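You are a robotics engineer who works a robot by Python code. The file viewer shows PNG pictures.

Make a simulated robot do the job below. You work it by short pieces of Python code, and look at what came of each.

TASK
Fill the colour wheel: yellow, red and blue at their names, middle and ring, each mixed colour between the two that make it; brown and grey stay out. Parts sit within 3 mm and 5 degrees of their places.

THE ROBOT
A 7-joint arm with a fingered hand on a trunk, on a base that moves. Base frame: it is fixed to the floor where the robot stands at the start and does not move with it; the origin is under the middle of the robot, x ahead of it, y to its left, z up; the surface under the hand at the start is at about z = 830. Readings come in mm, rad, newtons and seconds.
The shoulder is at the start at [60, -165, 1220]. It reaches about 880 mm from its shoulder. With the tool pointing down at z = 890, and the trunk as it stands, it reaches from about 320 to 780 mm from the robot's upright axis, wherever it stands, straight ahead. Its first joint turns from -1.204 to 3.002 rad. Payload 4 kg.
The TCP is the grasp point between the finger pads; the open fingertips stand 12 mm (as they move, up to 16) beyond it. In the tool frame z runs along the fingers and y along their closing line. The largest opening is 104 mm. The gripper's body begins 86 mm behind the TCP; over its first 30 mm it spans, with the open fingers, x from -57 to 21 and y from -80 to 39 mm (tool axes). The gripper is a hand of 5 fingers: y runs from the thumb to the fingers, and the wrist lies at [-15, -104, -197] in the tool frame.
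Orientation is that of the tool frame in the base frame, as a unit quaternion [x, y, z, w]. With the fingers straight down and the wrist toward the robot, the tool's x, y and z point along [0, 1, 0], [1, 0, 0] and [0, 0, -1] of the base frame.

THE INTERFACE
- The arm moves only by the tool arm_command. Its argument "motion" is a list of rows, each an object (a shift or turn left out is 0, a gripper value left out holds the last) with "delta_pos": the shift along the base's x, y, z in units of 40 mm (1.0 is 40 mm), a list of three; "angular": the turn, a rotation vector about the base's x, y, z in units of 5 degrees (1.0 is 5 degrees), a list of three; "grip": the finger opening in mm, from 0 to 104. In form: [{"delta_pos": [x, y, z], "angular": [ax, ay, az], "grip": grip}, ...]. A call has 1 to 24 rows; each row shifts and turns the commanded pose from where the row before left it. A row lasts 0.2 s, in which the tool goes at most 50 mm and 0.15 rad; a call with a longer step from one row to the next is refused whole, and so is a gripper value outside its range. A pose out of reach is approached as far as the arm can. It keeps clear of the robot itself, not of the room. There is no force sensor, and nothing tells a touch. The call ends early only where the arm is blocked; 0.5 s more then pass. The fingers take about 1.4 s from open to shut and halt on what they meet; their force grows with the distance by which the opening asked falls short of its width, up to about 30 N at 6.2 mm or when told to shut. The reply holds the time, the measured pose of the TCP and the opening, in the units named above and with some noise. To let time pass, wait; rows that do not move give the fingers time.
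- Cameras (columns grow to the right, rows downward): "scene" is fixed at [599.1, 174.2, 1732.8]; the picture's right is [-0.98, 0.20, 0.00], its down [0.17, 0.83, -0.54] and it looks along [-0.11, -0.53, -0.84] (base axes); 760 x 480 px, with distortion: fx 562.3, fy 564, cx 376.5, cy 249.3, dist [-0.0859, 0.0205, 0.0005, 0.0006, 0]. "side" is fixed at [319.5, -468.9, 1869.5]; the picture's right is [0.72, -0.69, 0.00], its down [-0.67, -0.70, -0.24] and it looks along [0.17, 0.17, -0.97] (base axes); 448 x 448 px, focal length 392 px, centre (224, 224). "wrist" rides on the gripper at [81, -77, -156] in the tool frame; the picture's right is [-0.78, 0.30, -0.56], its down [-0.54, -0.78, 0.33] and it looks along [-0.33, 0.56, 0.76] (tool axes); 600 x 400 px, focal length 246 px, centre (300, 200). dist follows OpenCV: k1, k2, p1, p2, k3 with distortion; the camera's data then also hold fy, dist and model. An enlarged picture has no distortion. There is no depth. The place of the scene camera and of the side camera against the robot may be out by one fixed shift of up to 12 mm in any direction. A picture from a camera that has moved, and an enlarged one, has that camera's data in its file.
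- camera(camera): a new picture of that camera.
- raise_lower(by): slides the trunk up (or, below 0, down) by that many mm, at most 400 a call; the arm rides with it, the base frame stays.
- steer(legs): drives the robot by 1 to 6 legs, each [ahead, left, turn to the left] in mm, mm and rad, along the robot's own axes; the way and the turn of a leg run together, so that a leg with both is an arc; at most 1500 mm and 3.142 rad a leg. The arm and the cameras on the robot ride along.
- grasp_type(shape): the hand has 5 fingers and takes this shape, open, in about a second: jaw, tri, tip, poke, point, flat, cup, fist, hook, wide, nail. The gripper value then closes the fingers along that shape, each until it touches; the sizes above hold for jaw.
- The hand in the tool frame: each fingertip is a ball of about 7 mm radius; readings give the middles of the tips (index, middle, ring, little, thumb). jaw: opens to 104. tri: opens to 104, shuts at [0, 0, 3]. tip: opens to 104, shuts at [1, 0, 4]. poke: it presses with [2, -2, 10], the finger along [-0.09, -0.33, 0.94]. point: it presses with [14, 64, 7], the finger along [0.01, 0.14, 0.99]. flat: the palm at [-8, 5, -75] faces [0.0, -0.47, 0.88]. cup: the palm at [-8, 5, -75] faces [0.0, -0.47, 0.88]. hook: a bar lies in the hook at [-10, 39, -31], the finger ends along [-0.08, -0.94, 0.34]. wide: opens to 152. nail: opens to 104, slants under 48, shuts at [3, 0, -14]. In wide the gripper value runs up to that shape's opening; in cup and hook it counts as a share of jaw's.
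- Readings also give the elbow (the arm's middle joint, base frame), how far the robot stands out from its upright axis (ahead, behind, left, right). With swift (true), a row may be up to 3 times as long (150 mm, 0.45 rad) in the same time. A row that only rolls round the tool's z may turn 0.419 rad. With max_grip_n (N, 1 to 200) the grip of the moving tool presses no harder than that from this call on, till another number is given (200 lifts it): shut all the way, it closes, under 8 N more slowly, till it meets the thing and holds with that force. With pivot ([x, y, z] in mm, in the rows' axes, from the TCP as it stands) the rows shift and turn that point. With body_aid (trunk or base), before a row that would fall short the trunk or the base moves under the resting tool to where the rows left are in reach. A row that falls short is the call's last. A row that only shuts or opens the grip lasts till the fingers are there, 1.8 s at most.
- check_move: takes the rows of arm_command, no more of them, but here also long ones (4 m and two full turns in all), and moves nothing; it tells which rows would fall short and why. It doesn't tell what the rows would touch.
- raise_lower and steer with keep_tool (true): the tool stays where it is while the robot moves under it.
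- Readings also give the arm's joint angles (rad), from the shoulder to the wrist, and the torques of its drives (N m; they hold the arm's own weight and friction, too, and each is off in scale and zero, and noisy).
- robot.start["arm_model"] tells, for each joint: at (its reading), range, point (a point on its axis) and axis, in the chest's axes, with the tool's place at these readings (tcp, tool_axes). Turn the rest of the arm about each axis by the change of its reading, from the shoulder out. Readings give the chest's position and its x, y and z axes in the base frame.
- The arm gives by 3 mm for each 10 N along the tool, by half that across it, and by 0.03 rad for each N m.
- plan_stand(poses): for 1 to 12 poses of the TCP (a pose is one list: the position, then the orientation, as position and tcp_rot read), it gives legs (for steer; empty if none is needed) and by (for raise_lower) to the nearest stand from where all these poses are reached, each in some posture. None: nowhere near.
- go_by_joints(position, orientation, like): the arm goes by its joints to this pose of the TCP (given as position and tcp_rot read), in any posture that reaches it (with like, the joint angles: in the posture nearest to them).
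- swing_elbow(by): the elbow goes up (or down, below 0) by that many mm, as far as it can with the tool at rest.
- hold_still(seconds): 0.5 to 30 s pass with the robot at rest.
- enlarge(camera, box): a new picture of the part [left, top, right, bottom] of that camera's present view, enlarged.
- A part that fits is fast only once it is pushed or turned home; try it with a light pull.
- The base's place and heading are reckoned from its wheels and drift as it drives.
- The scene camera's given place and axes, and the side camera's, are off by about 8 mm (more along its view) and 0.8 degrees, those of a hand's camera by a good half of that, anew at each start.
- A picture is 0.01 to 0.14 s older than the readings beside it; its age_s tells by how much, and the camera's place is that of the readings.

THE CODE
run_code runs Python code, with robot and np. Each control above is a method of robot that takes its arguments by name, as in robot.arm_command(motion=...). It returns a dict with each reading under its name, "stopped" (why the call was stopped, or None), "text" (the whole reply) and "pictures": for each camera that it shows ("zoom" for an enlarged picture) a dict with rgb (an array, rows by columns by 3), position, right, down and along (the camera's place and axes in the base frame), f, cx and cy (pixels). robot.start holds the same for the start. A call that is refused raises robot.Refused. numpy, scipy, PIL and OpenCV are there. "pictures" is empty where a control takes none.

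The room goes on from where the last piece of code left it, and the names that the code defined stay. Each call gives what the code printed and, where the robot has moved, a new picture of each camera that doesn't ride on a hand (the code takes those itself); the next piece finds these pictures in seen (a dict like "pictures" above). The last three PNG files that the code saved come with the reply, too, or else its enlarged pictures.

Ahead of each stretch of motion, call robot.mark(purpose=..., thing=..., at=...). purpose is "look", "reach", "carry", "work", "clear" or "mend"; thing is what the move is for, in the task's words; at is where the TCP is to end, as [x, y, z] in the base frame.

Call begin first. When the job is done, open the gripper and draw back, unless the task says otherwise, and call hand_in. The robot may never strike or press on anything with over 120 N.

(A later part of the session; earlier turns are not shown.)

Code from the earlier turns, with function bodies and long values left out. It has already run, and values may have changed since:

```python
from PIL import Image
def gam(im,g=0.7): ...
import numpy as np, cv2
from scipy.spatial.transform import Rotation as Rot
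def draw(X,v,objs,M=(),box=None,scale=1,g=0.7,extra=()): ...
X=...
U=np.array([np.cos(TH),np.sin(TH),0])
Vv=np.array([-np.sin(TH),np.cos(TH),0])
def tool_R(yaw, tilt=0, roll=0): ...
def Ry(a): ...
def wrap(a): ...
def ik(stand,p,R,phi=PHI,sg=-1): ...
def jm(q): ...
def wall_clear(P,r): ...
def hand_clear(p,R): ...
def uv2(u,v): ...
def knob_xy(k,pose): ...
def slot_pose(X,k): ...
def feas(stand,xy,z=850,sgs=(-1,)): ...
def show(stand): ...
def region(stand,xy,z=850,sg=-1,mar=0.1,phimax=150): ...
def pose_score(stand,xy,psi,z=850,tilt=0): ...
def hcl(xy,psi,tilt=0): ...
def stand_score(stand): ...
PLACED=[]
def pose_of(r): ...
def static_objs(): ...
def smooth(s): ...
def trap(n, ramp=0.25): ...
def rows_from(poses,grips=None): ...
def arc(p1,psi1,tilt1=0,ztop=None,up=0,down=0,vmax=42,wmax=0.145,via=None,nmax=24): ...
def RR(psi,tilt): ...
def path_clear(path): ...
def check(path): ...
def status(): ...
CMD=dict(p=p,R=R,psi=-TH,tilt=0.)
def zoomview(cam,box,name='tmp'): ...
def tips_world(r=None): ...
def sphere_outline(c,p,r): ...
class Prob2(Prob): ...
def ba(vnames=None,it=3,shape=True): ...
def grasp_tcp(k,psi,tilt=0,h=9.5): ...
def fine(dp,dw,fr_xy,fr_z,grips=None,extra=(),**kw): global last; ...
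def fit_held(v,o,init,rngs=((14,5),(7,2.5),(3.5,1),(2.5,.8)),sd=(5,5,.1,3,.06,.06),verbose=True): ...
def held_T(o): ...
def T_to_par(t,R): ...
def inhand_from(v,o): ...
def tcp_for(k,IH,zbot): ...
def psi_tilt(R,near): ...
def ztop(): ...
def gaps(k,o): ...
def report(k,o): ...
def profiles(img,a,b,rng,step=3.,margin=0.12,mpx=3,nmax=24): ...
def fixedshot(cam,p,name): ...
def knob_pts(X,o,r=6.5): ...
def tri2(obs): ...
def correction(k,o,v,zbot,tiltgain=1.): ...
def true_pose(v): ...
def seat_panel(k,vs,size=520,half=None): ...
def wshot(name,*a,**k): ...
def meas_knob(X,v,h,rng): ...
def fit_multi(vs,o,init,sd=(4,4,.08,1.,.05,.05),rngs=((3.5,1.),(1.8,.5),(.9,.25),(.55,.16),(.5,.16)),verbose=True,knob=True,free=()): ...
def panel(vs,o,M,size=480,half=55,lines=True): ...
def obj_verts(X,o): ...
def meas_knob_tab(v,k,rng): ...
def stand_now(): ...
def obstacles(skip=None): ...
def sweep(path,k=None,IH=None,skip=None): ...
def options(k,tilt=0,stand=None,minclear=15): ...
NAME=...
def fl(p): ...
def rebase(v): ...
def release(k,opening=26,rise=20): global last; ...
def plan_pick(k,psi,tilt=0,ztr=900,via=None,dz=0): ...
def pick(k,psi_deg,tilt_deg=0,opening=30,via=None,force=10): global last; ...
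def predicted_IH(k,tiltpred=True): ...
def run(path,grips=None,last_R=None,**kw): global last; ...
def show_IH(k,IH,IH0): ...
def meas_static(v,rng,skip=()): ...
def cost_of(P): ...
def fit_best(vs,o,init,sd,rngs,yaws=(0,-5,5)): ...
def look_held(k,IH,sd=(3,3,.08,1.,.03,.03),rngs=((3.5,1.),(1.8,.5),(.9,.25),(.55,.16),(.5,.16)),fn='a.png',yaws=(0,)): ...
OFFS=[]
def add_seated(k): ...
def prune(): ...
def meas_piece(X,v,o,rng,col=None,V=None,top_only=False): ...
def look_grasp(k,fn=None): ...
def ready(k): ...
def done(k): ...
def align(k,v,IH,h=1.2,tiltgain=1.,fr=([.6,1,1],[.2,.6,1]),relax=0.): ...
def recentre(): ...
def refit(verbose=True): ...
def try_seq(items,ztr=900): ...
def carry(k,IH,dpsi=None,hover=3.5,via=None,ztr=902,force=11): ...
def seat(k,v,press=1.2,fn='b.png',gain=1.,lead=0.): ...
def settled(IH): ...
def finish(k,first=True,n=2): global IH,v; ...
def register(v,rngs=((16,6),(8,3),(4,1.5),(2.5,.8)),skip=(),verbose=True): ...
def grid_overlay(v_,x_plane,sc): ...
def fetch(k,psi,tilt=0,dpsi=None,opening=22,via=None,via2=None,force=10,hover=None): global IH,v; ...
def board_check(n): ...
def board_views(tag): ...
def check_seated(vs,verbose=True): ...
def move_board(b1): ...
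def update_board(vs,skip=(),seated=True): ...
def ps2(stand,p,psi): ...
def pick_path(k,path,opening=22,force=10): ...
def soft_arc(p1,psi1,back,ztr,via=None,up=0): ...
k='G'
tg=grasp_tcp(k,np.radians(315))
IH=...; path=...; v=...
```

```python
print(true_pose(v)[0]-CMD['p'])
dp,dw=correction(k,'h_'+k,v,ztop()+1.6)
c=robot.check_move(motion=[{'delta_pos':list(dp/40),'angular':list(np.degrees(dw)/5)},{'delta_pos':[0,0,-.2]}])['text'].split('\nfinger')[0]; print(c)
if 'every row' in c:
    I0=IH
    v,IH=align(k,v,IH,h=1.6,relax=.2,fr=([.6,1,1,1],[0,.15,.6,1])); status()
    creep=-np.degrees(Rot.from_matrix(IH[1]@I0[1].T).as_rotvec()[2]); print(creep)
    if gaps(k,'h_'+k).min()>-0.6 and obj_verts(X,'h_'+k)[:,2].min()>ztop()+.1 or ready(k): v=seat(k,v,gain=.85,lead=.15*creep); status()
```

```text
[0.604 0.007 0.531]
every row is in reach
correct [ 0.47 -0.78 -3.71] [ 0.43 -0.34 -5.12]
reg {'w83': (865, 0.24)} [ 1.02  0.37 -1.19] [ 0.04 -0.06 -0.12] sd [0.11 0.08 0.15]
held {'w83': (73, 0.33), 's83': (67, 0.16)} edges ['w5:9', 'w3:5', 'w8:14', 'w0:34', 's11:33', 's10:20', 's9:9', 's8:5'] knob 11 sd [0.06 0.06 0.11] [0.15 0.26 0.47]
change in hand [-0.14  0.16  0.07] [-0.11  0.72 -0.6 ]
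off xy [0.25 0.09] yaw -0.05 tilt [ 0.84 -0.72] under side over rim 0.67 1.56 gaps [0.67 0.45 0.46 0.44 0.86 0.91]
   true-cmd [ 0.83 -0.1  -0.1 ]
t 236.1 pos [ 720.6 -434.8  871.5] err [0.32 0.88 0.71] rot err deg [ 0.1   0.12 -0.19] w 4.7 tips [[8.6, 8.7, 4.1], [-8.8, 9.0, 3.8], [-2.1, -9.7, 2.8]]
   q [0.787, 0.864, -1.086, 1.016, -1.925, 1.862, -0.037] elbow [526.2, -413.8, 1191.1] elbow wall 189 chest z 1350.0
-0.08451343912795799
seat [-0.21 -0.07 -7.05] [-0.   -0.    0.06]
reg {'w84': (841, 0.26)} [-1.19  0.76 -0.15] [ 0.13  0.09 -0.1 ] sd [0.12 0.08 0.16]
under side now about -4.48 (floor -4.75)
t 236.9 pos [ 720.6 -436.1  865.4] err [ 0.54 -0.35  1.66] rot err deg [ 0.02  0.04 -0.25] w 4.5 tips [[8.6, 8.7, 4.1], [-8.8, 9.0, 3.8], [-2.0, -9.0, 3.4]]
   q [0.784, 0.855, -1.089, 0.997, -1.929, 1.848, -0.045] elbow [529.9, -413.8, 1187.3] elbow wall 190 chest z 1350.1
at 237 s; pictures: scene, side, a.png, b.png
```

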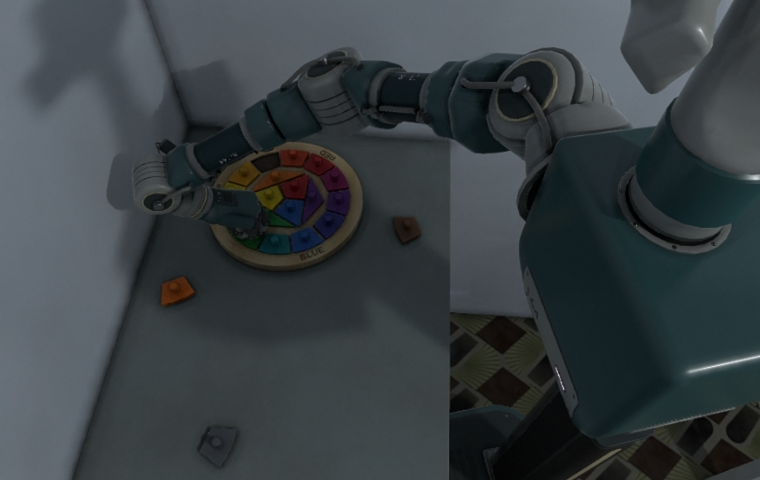

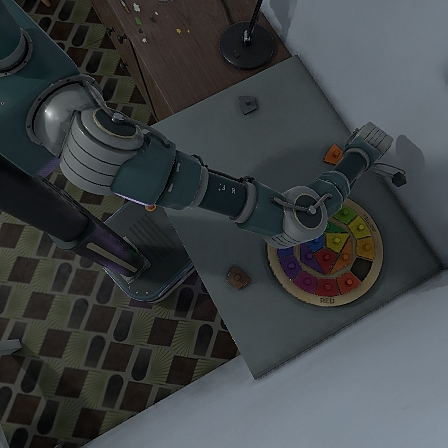

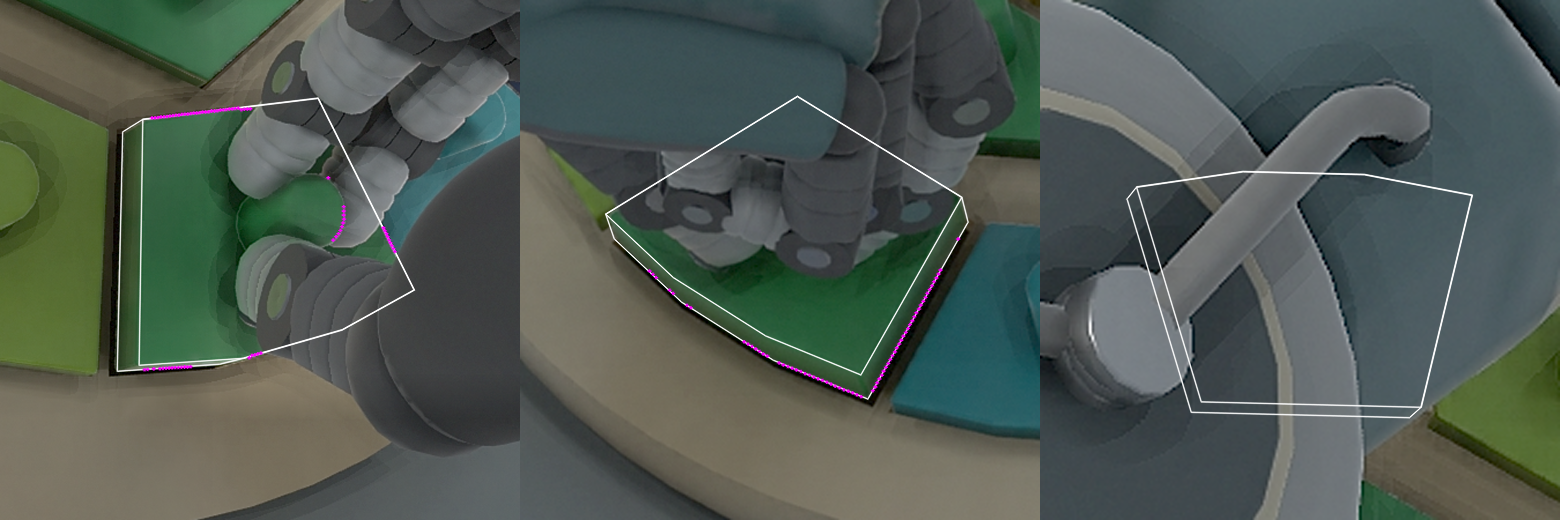

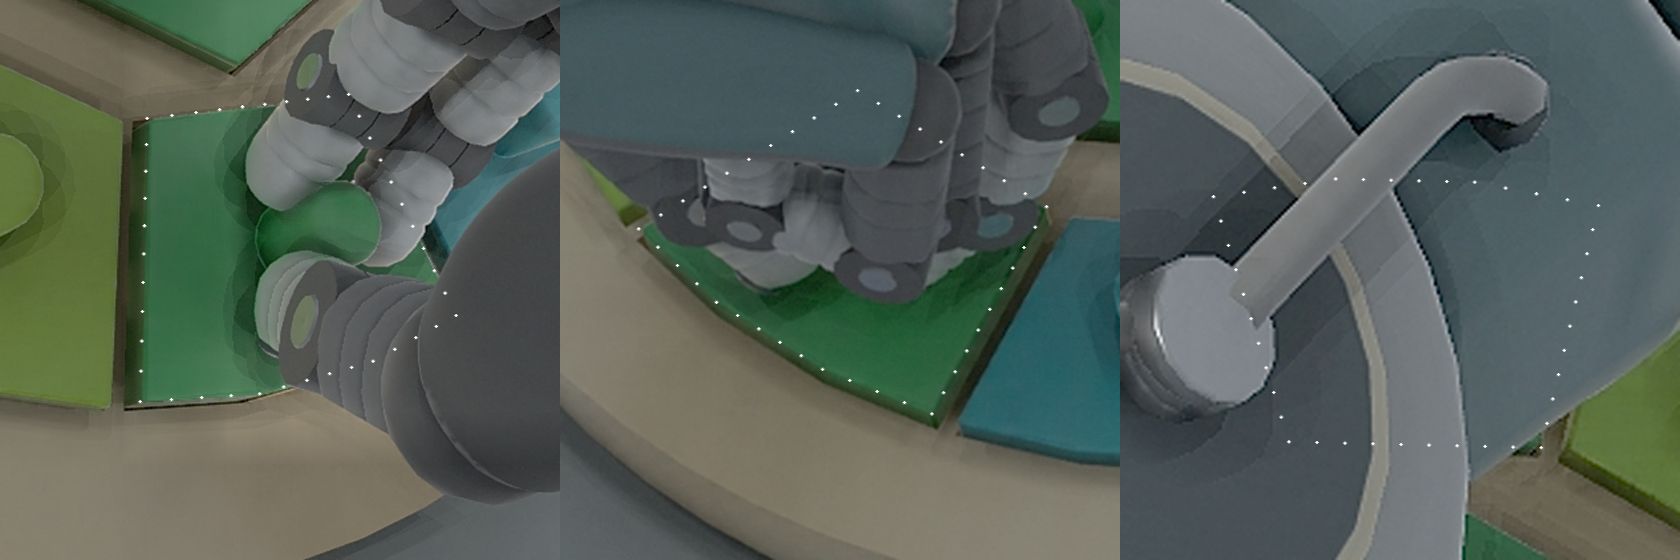

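```python
done('G'); k='O'
def chain(ps,d,b1,b2,b2v=0):
    keep=dict(CMD); tg=grasp_tcp(k,np.radians(ps))
    p1=arc(tg,np.radians(ps),0,up=900-CMD['p'][2],down=42,via=-b1*U)
    CMD.update(p=tg,psi=np.radians(ps),tilt=0.); e=knob_xy(k,slot_pose(X,k))
    p2=arc([e[0],e[1],864],np.radians(ps+d),0,up=53,down=40,via=-b2*U+b2v*Vv); CMD.update(keep)
    sub=lambda P_,n:[P_[int(i)] for i in np.round(np.linspace(1,len(P_)-1,n))]
    t=robot.check_move(motion=rows_from([(p,RR(a,b)) for p,a,b in sub(p1,11)+sub(p2,13)]))['text'].split('\nfinger')[0]
    return len(p1),len(p2),round(path_clear(p1)),round(path_clear(p2)),t[:130]
for a in((55,182,80,80),(55,182,100,110),(65,182,100,110),(55,-178,80,0),(65,-178,80,0)): print(a,chain(*a))
```

```text
(55, 182, 80, 80) (21, 27, 25, 25, 'every row is in reach')
(55, 182, 100, 110) (21, 27, 25, 25, 'every row is in reach')
(65, 182, 100, 110) (20, 27, 24, 24, 'every row is in reach')
(55, -178, 80, 0) (21, 26, 25, 25, 'would fall short: row 16, 17, 18, 19, 20, 21, 22, 23, 24 (row 16: joint 5, 7 at its end (1 is at the shoulder); short by 3.0 mm an')
(65, -178, 80, 0) (20, 26, 24, 24, 'would fall short: row 17, 18, 19, 20, 21, 22, 23, 24 (row 17: joint 5, 7 at its end (1 is at the shoulder); short by 8.0 mm and 0.')
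at 239 s; pictures: scene, side
```

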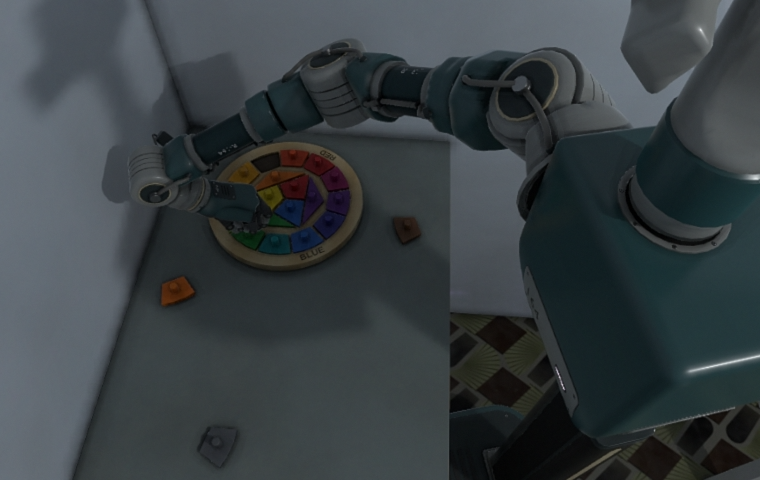

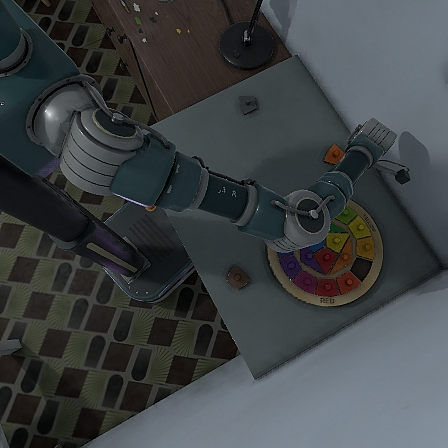

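```python
_s=open('lib15.py').read(); i=_s.index('def run(path'); j=_s.index('def show_IH')
exec(_s[i:j].replace("cuts=[0,n] if n<=24 else (","cuts=[0,n] if n<=24 else [0,max(3,n-24),n] if n<=28 else ("))
tg=grasp_tcp(k,np.radians(62))
path=arc(tg,np.radians(62),0,up=900-CMD['p'][2],down=42,via=-85*U); print([(round(np.degrees(a)),round(hand_clear(p,RR(a,b)))) for p,a,b in path])
if pick_path(k,path):
    v,IH0=look_grasp(k,'c.png'); IH0=settled(IH0)
    bs=board_views('e'); update_board(bs)
    if carry(k,IH0,182,hover=5.5,ztr=905,force=10,via=-85*U):
        v,IH=look_held(k,IH0,yaws=(0,-4,4)); show_IH(k,IH,IH0)
```

```text
[(203, 39), (197, 41), (189, 44), (181, 49), (172, 54), (164, 60), (156, 66), (148, 72), (140, 77), (132, 81), (124, 84), (116, 85), (108, 85), (100, 84), (92, 81), (84, 76), (76, 60), (67, 39), (62, 24), (62, 24), (62, 24)]
reach 21 every row is in reach {'knobs': np.float64(12.5), 'piece_wall': 1000, 'low': 1000, 'hand_wall': 24}
t 245.1 pos [ 859.4 -351.8  851.9] err [-0.11 -0.35  1.12] rot err deg [ 0.17 -0.19 -0.03] w 3.7 tips [[9.2, 7.6, 3.0], [-9.7, 8.8, 4.4], [0.0, -11.7, 2.1]]
   q [0.595, 0.867, -0.81, 1.026, -1.417, 0.846, 2.0] elbow [496.3, -415.6, 1168.0] elbow wall 179 chest z 1350.3
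reg {} [0. 0. 0.] [0. 0. 0.] sd [1.2 1.2 1. ]
held {'w85': (127, 0.25)} edges ['w1:9', 'w0:13', 'w11:55', 'w10:24', 'w9:23'] knob 3 sd [0.14 0.06 0.21] [0.23 0.27 0.21]
moved at closing [-0.99 -1.03 -0.57] [-0.04  0.06  0.18] true-cmd [-0.63 -0.84 -0.92]
board shift [ 0.1   0.04 -0.01] {'Se': (53, 0.09), 'De': (35, 0.17)} [0.42 0.13 0.23]
{'BG': [0.4, 0.54, -0.14], 'RV': [-0.43, -1.17, 0.06], 'Y': [-0.26, -0.41, -0.38], 'Yk': [1.24, -0.36, -0.01], 'BV': [-1.47, -0.29, 0.1], 'B': [0.39, 0.68, -0.02], 'Vt': [-0.42, -0.53, 0.58], 'YG': [0.26, 0.53, -0.58], 'R': [0.05, 0.49, 0.04], 'Bk': [-0.45, 1.09, -0.02], 'Gt': [0.29, -0.26, 0.24], 'RO': [0.48, -0.15, 0.08], 'V': [0.07, 0.04, -0.13], 'Rk': [-0.41, 0.7, -0.43], 'Ot': [-0.15, -0.61, -0.11], 'YO': [-0.11, 0.41, -0.94], 'G': [0.34, -0.37, -0.73]}
carry 26 every row is in reach {'knobs': np.float64(14.9), 'piece_wall': 57, 'low': 875, 'hand_wall': 24}
t 251.3 pos [ 670.6 -611.6  873.8] err [-0.31  0.6  -0.74] rot err deg [0.12 0.09 0.19] w 3.3 tips [[9.1, 7.4, 4.0], [-9.7, 8.8, 4.4], [0.0, -11.7, 2.1]]
   q [0.742, 1.157, -1.267, 1.098, -2.171, 1.478, -0.763] elbow [464.5, -470.8, 1241.9] elbow wall 117 chest z 1350.8
reg {'w86': (485, 0.24)} [-1.04  0.32 -0.24] [-0.19  0.06 -0.1 ] sd [0.13 0.09 0.19]
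held {'w86': (140, 0.37), 's86': (110, 0.23), 'd86': (36, 0.79)} edges ['w0:11', 'w11:60', 'w10:29', 'w9:21', 'w2:3', 's6:41', 's11:35', 's4:6', 's7:28', 'd7:36'] knob 16 sd [0.05 0.06 0.11] [0.16 0.34 0.31]
change in hand [-0.44 -0.22 -0.66] [ 3.44 -0.2   0.67]
off xy [-0.45 -0.15] yaw 3.42 tilt [-0.23  0.84] under side over rim 3.42 4.36 gaps [-0.72 -1.02  0.04  1.23 -0.23 -0.44]
   knob in tool [0.37 1.2  4.68] turn from predicted [-0.62 -0.28 -3.45] normal [-0.004  0.019 -1.   ]
at 251 s; pictures: scene, side, c.png, a.png
```

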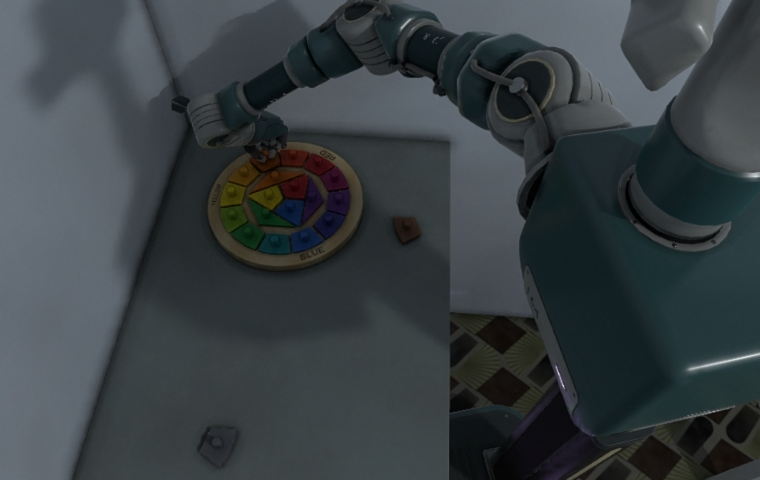

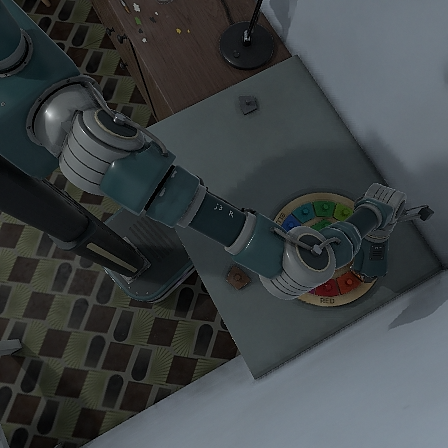

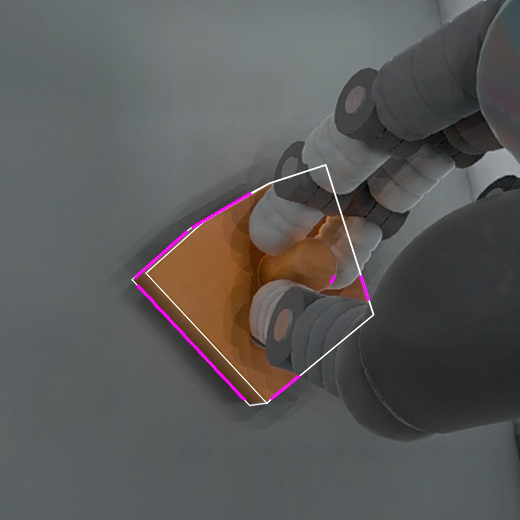

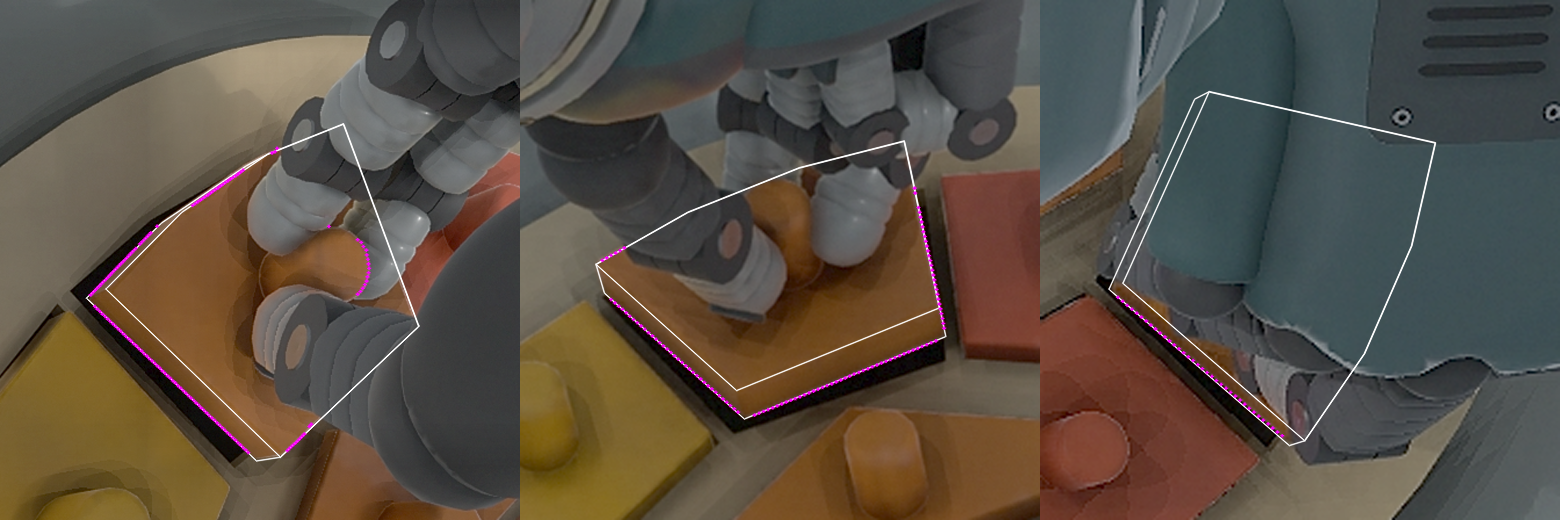

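```python
finish(k); status()
```

```text
correct [ 0.22  0.05 -2.87] [ 0.21 -0.85 -3.42]
reg {'w87': (470, 0.22)} [-0.37  1.29  0.1 ] [-0.11  0.05 -0.04] sd [0.12 0.1  0.18]
held {'w87': (141, 0.41), 's87': (109, 0.24), 'd87': (31, 0.77)} edges ['w0:15', 'w11:60', 'w10:27', 'w9:19', 'w2:3', 's6:41', 's11:35', 's4:4', 's7:29', 'd7:31'] knob 17 sd [0.05 0.05 0.11] [0.14 0.3  0.3 ]
change in hand [ 0.   -0.01 -0.11] [ 0.07 -0.06 -0.14]
off xy [-0.46  0.32] yaw 0.03 tilt [-0.37 -0.07] under side over rim 1.04 1.34 gaps [0.23 1.02 1.13 1.18 0.96 0.24]
   true-cmd [-0.4   0.5  -0.66]
seat [ 0.4  -0.27 -7.11] [ 0.   -0.   -0.05]
reg {'w88': (431, 0.18)} [-0.86  0.75  0.11] [-0.15  0.04 -0.07] sd [0.12 0.09 0.17]
under side now about -4.79 (floor -4.75)
t 253.4 pos [ 672.  -612.7  864.5] err [ 0.48 -0.28 -0.06] rot err deg [-0.26  0.24 -0.15] w 3.3 tips [[9.1, 7.4, 4.0], [-9.7, 8.8, 4.4], [0.0, -11.7, 2.1]]
   q [0.738, 1.126, -1.258, 1.035, -2.154, 1.473, -0.737] elbow [475.2, -466.9, 1234.8] elbow wall 124 chest z 1350.9
at 253 s; pictures: scene, side, a.png, b.png
```

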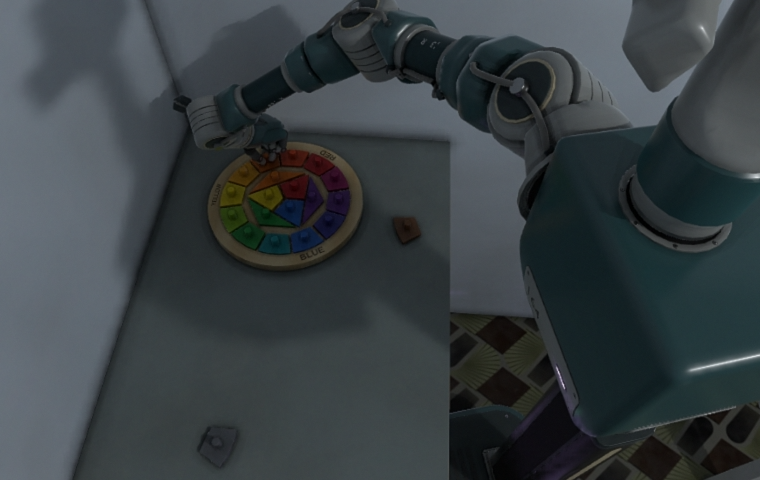

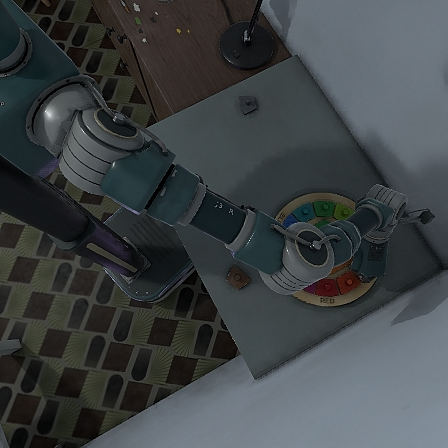

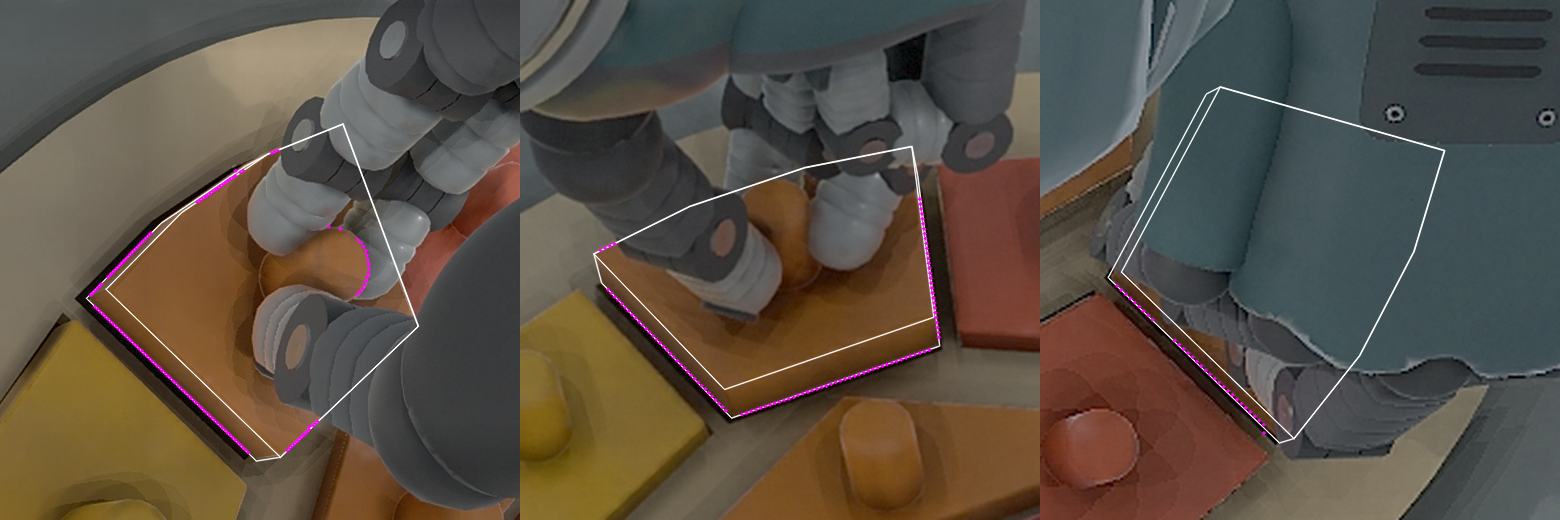

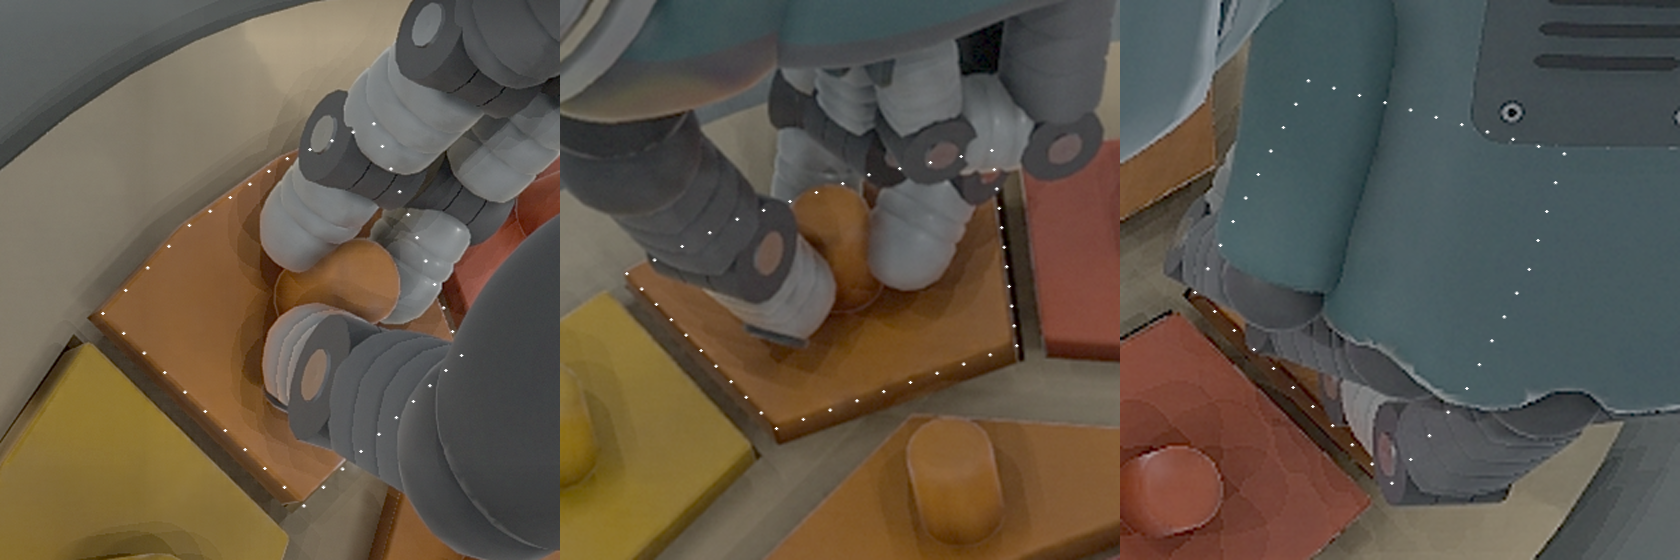

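```python
goal=uv2(610,-230)+[0,0,1010]
robot.mark(purpose='clear',thing=NAME['O'],at=fl(goal))
path=arc(goal,np.radians(290),0,up=45,down=0); c=check(path); print(len(path),c,sweep(path,skip='O'))
if 'every row' in c:
    n=len(path); g=[26,26,26,26]+list(np.linspace(35,100,n-3))
    run([(CMD['p'].copy(),CMD['psi'],CMD['tilt'])]+path,g) if False else None
    last=robot.arm_command(motion=[{'grip':26}])
    run(path,g[1:]); PLACED.append('O'); add_seated('O'); status()
    bs=board_views('f')
    Image.fromarray(draw(X,bs[0],[],scale=1.3,g=.6,box=[0,0,1050,876])).save('a.png'); Image.fromarray(draw(X,bs[1],[],scale=1.3,g=.6)).save('b.png')
    z=robot.camera(camera='wrist')['pictures']['wrist']; Image.fromarray(cv2.resize(gam(z['rgb'],.6),None,fx=1.5,fy=1.5)).save('c.png')
    res=check_seated(bs)
```

```text
10 would fall short: row 10 (row 10: joint 4 at its end (1 is at the shoulder); short by 10.0 mm and 0.035 rad; the last pose is in reach with the trunk moved by 50.0 mm; with body_aid the robot looks for a place from which the rows are in reach) {'knobs': np.float64(17.7), 'piece_wall': 1000, 'low': 1000, 'hand_wall': 54}
at 253 s; pictures: scene, side
```

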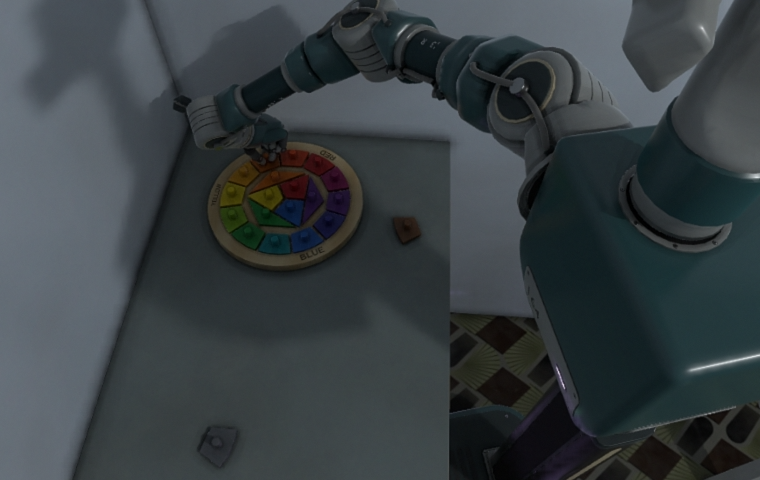

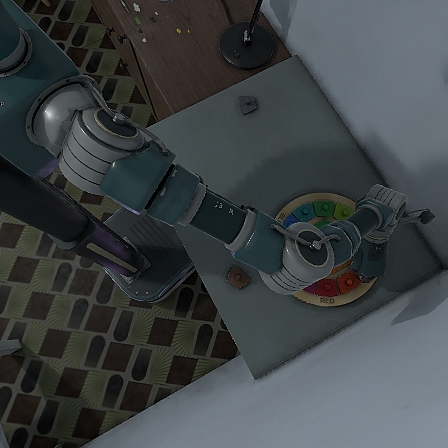

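```python
goal=uv2(560,-375)+[0,0,985]
path=arc(goal,np.radians(275),0,up=45,down=0); c=check(path); s=sweep(path,skip='O'); print(len(path),c,s)
if 'every row' in c and s['hand_wall']>30:
    robot.mark(purpose='clear',thing=NAME['O'],at=fl(goal))
    n=len(path); g=[26,26,26,26]+list(np.linspace(35,100,n-3))
    run([(CMD['p'].copy(),CMD['psi'],CMD['tilt'])]+path,g[:1]+g[1:]) if False else None
    last=robot.arm_command(motion=[{'grip':26}])
    run(path,g[1:]); PLACED.append('O'); add_seated('O'); status()
    bs=board_views('f')
    Image.fromarray(draw(X,bs[0],[],scale=1.3,g=.6,box=[0,0,1050,876])).save('a.png'); Image.fromarray(draw(X,bs[1],[],scale=1.3,g=.6)).save('b.png')
    z=robot.camera(camera='wrist')['pictures']['wrist']; Image.fromarray(cv2.resize(gam(z['rgb'],.6),None,fx=1.5,fy=1.5)).save('c.png')
```

```text
9 every row is in reach {'knobs': np.float64(17.7), 'piece_wall': 1000, 'low': 1000, 'hand_wall': 54}
t 258.1 pos [ 441.2 -507.7  984.3] err [ 0.    1.78 -0.7 ] rot err deg [-0.01 -0.11 -0.14] w 95.1 tips [[9.0, 56.9, 2.6], [-8.5, 56.8, 3.9], [0.0, -58.2, 2.1]]
   q [0.489, 1.983, -1.576, 2.323, -2.606, 1.14, -0.419] elbow [300.2, -486.7, 1455.3] elbow wall 59 chest z 1352.7
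at 258 s; pictures: scene, side, a.png, b.png, c.png
```

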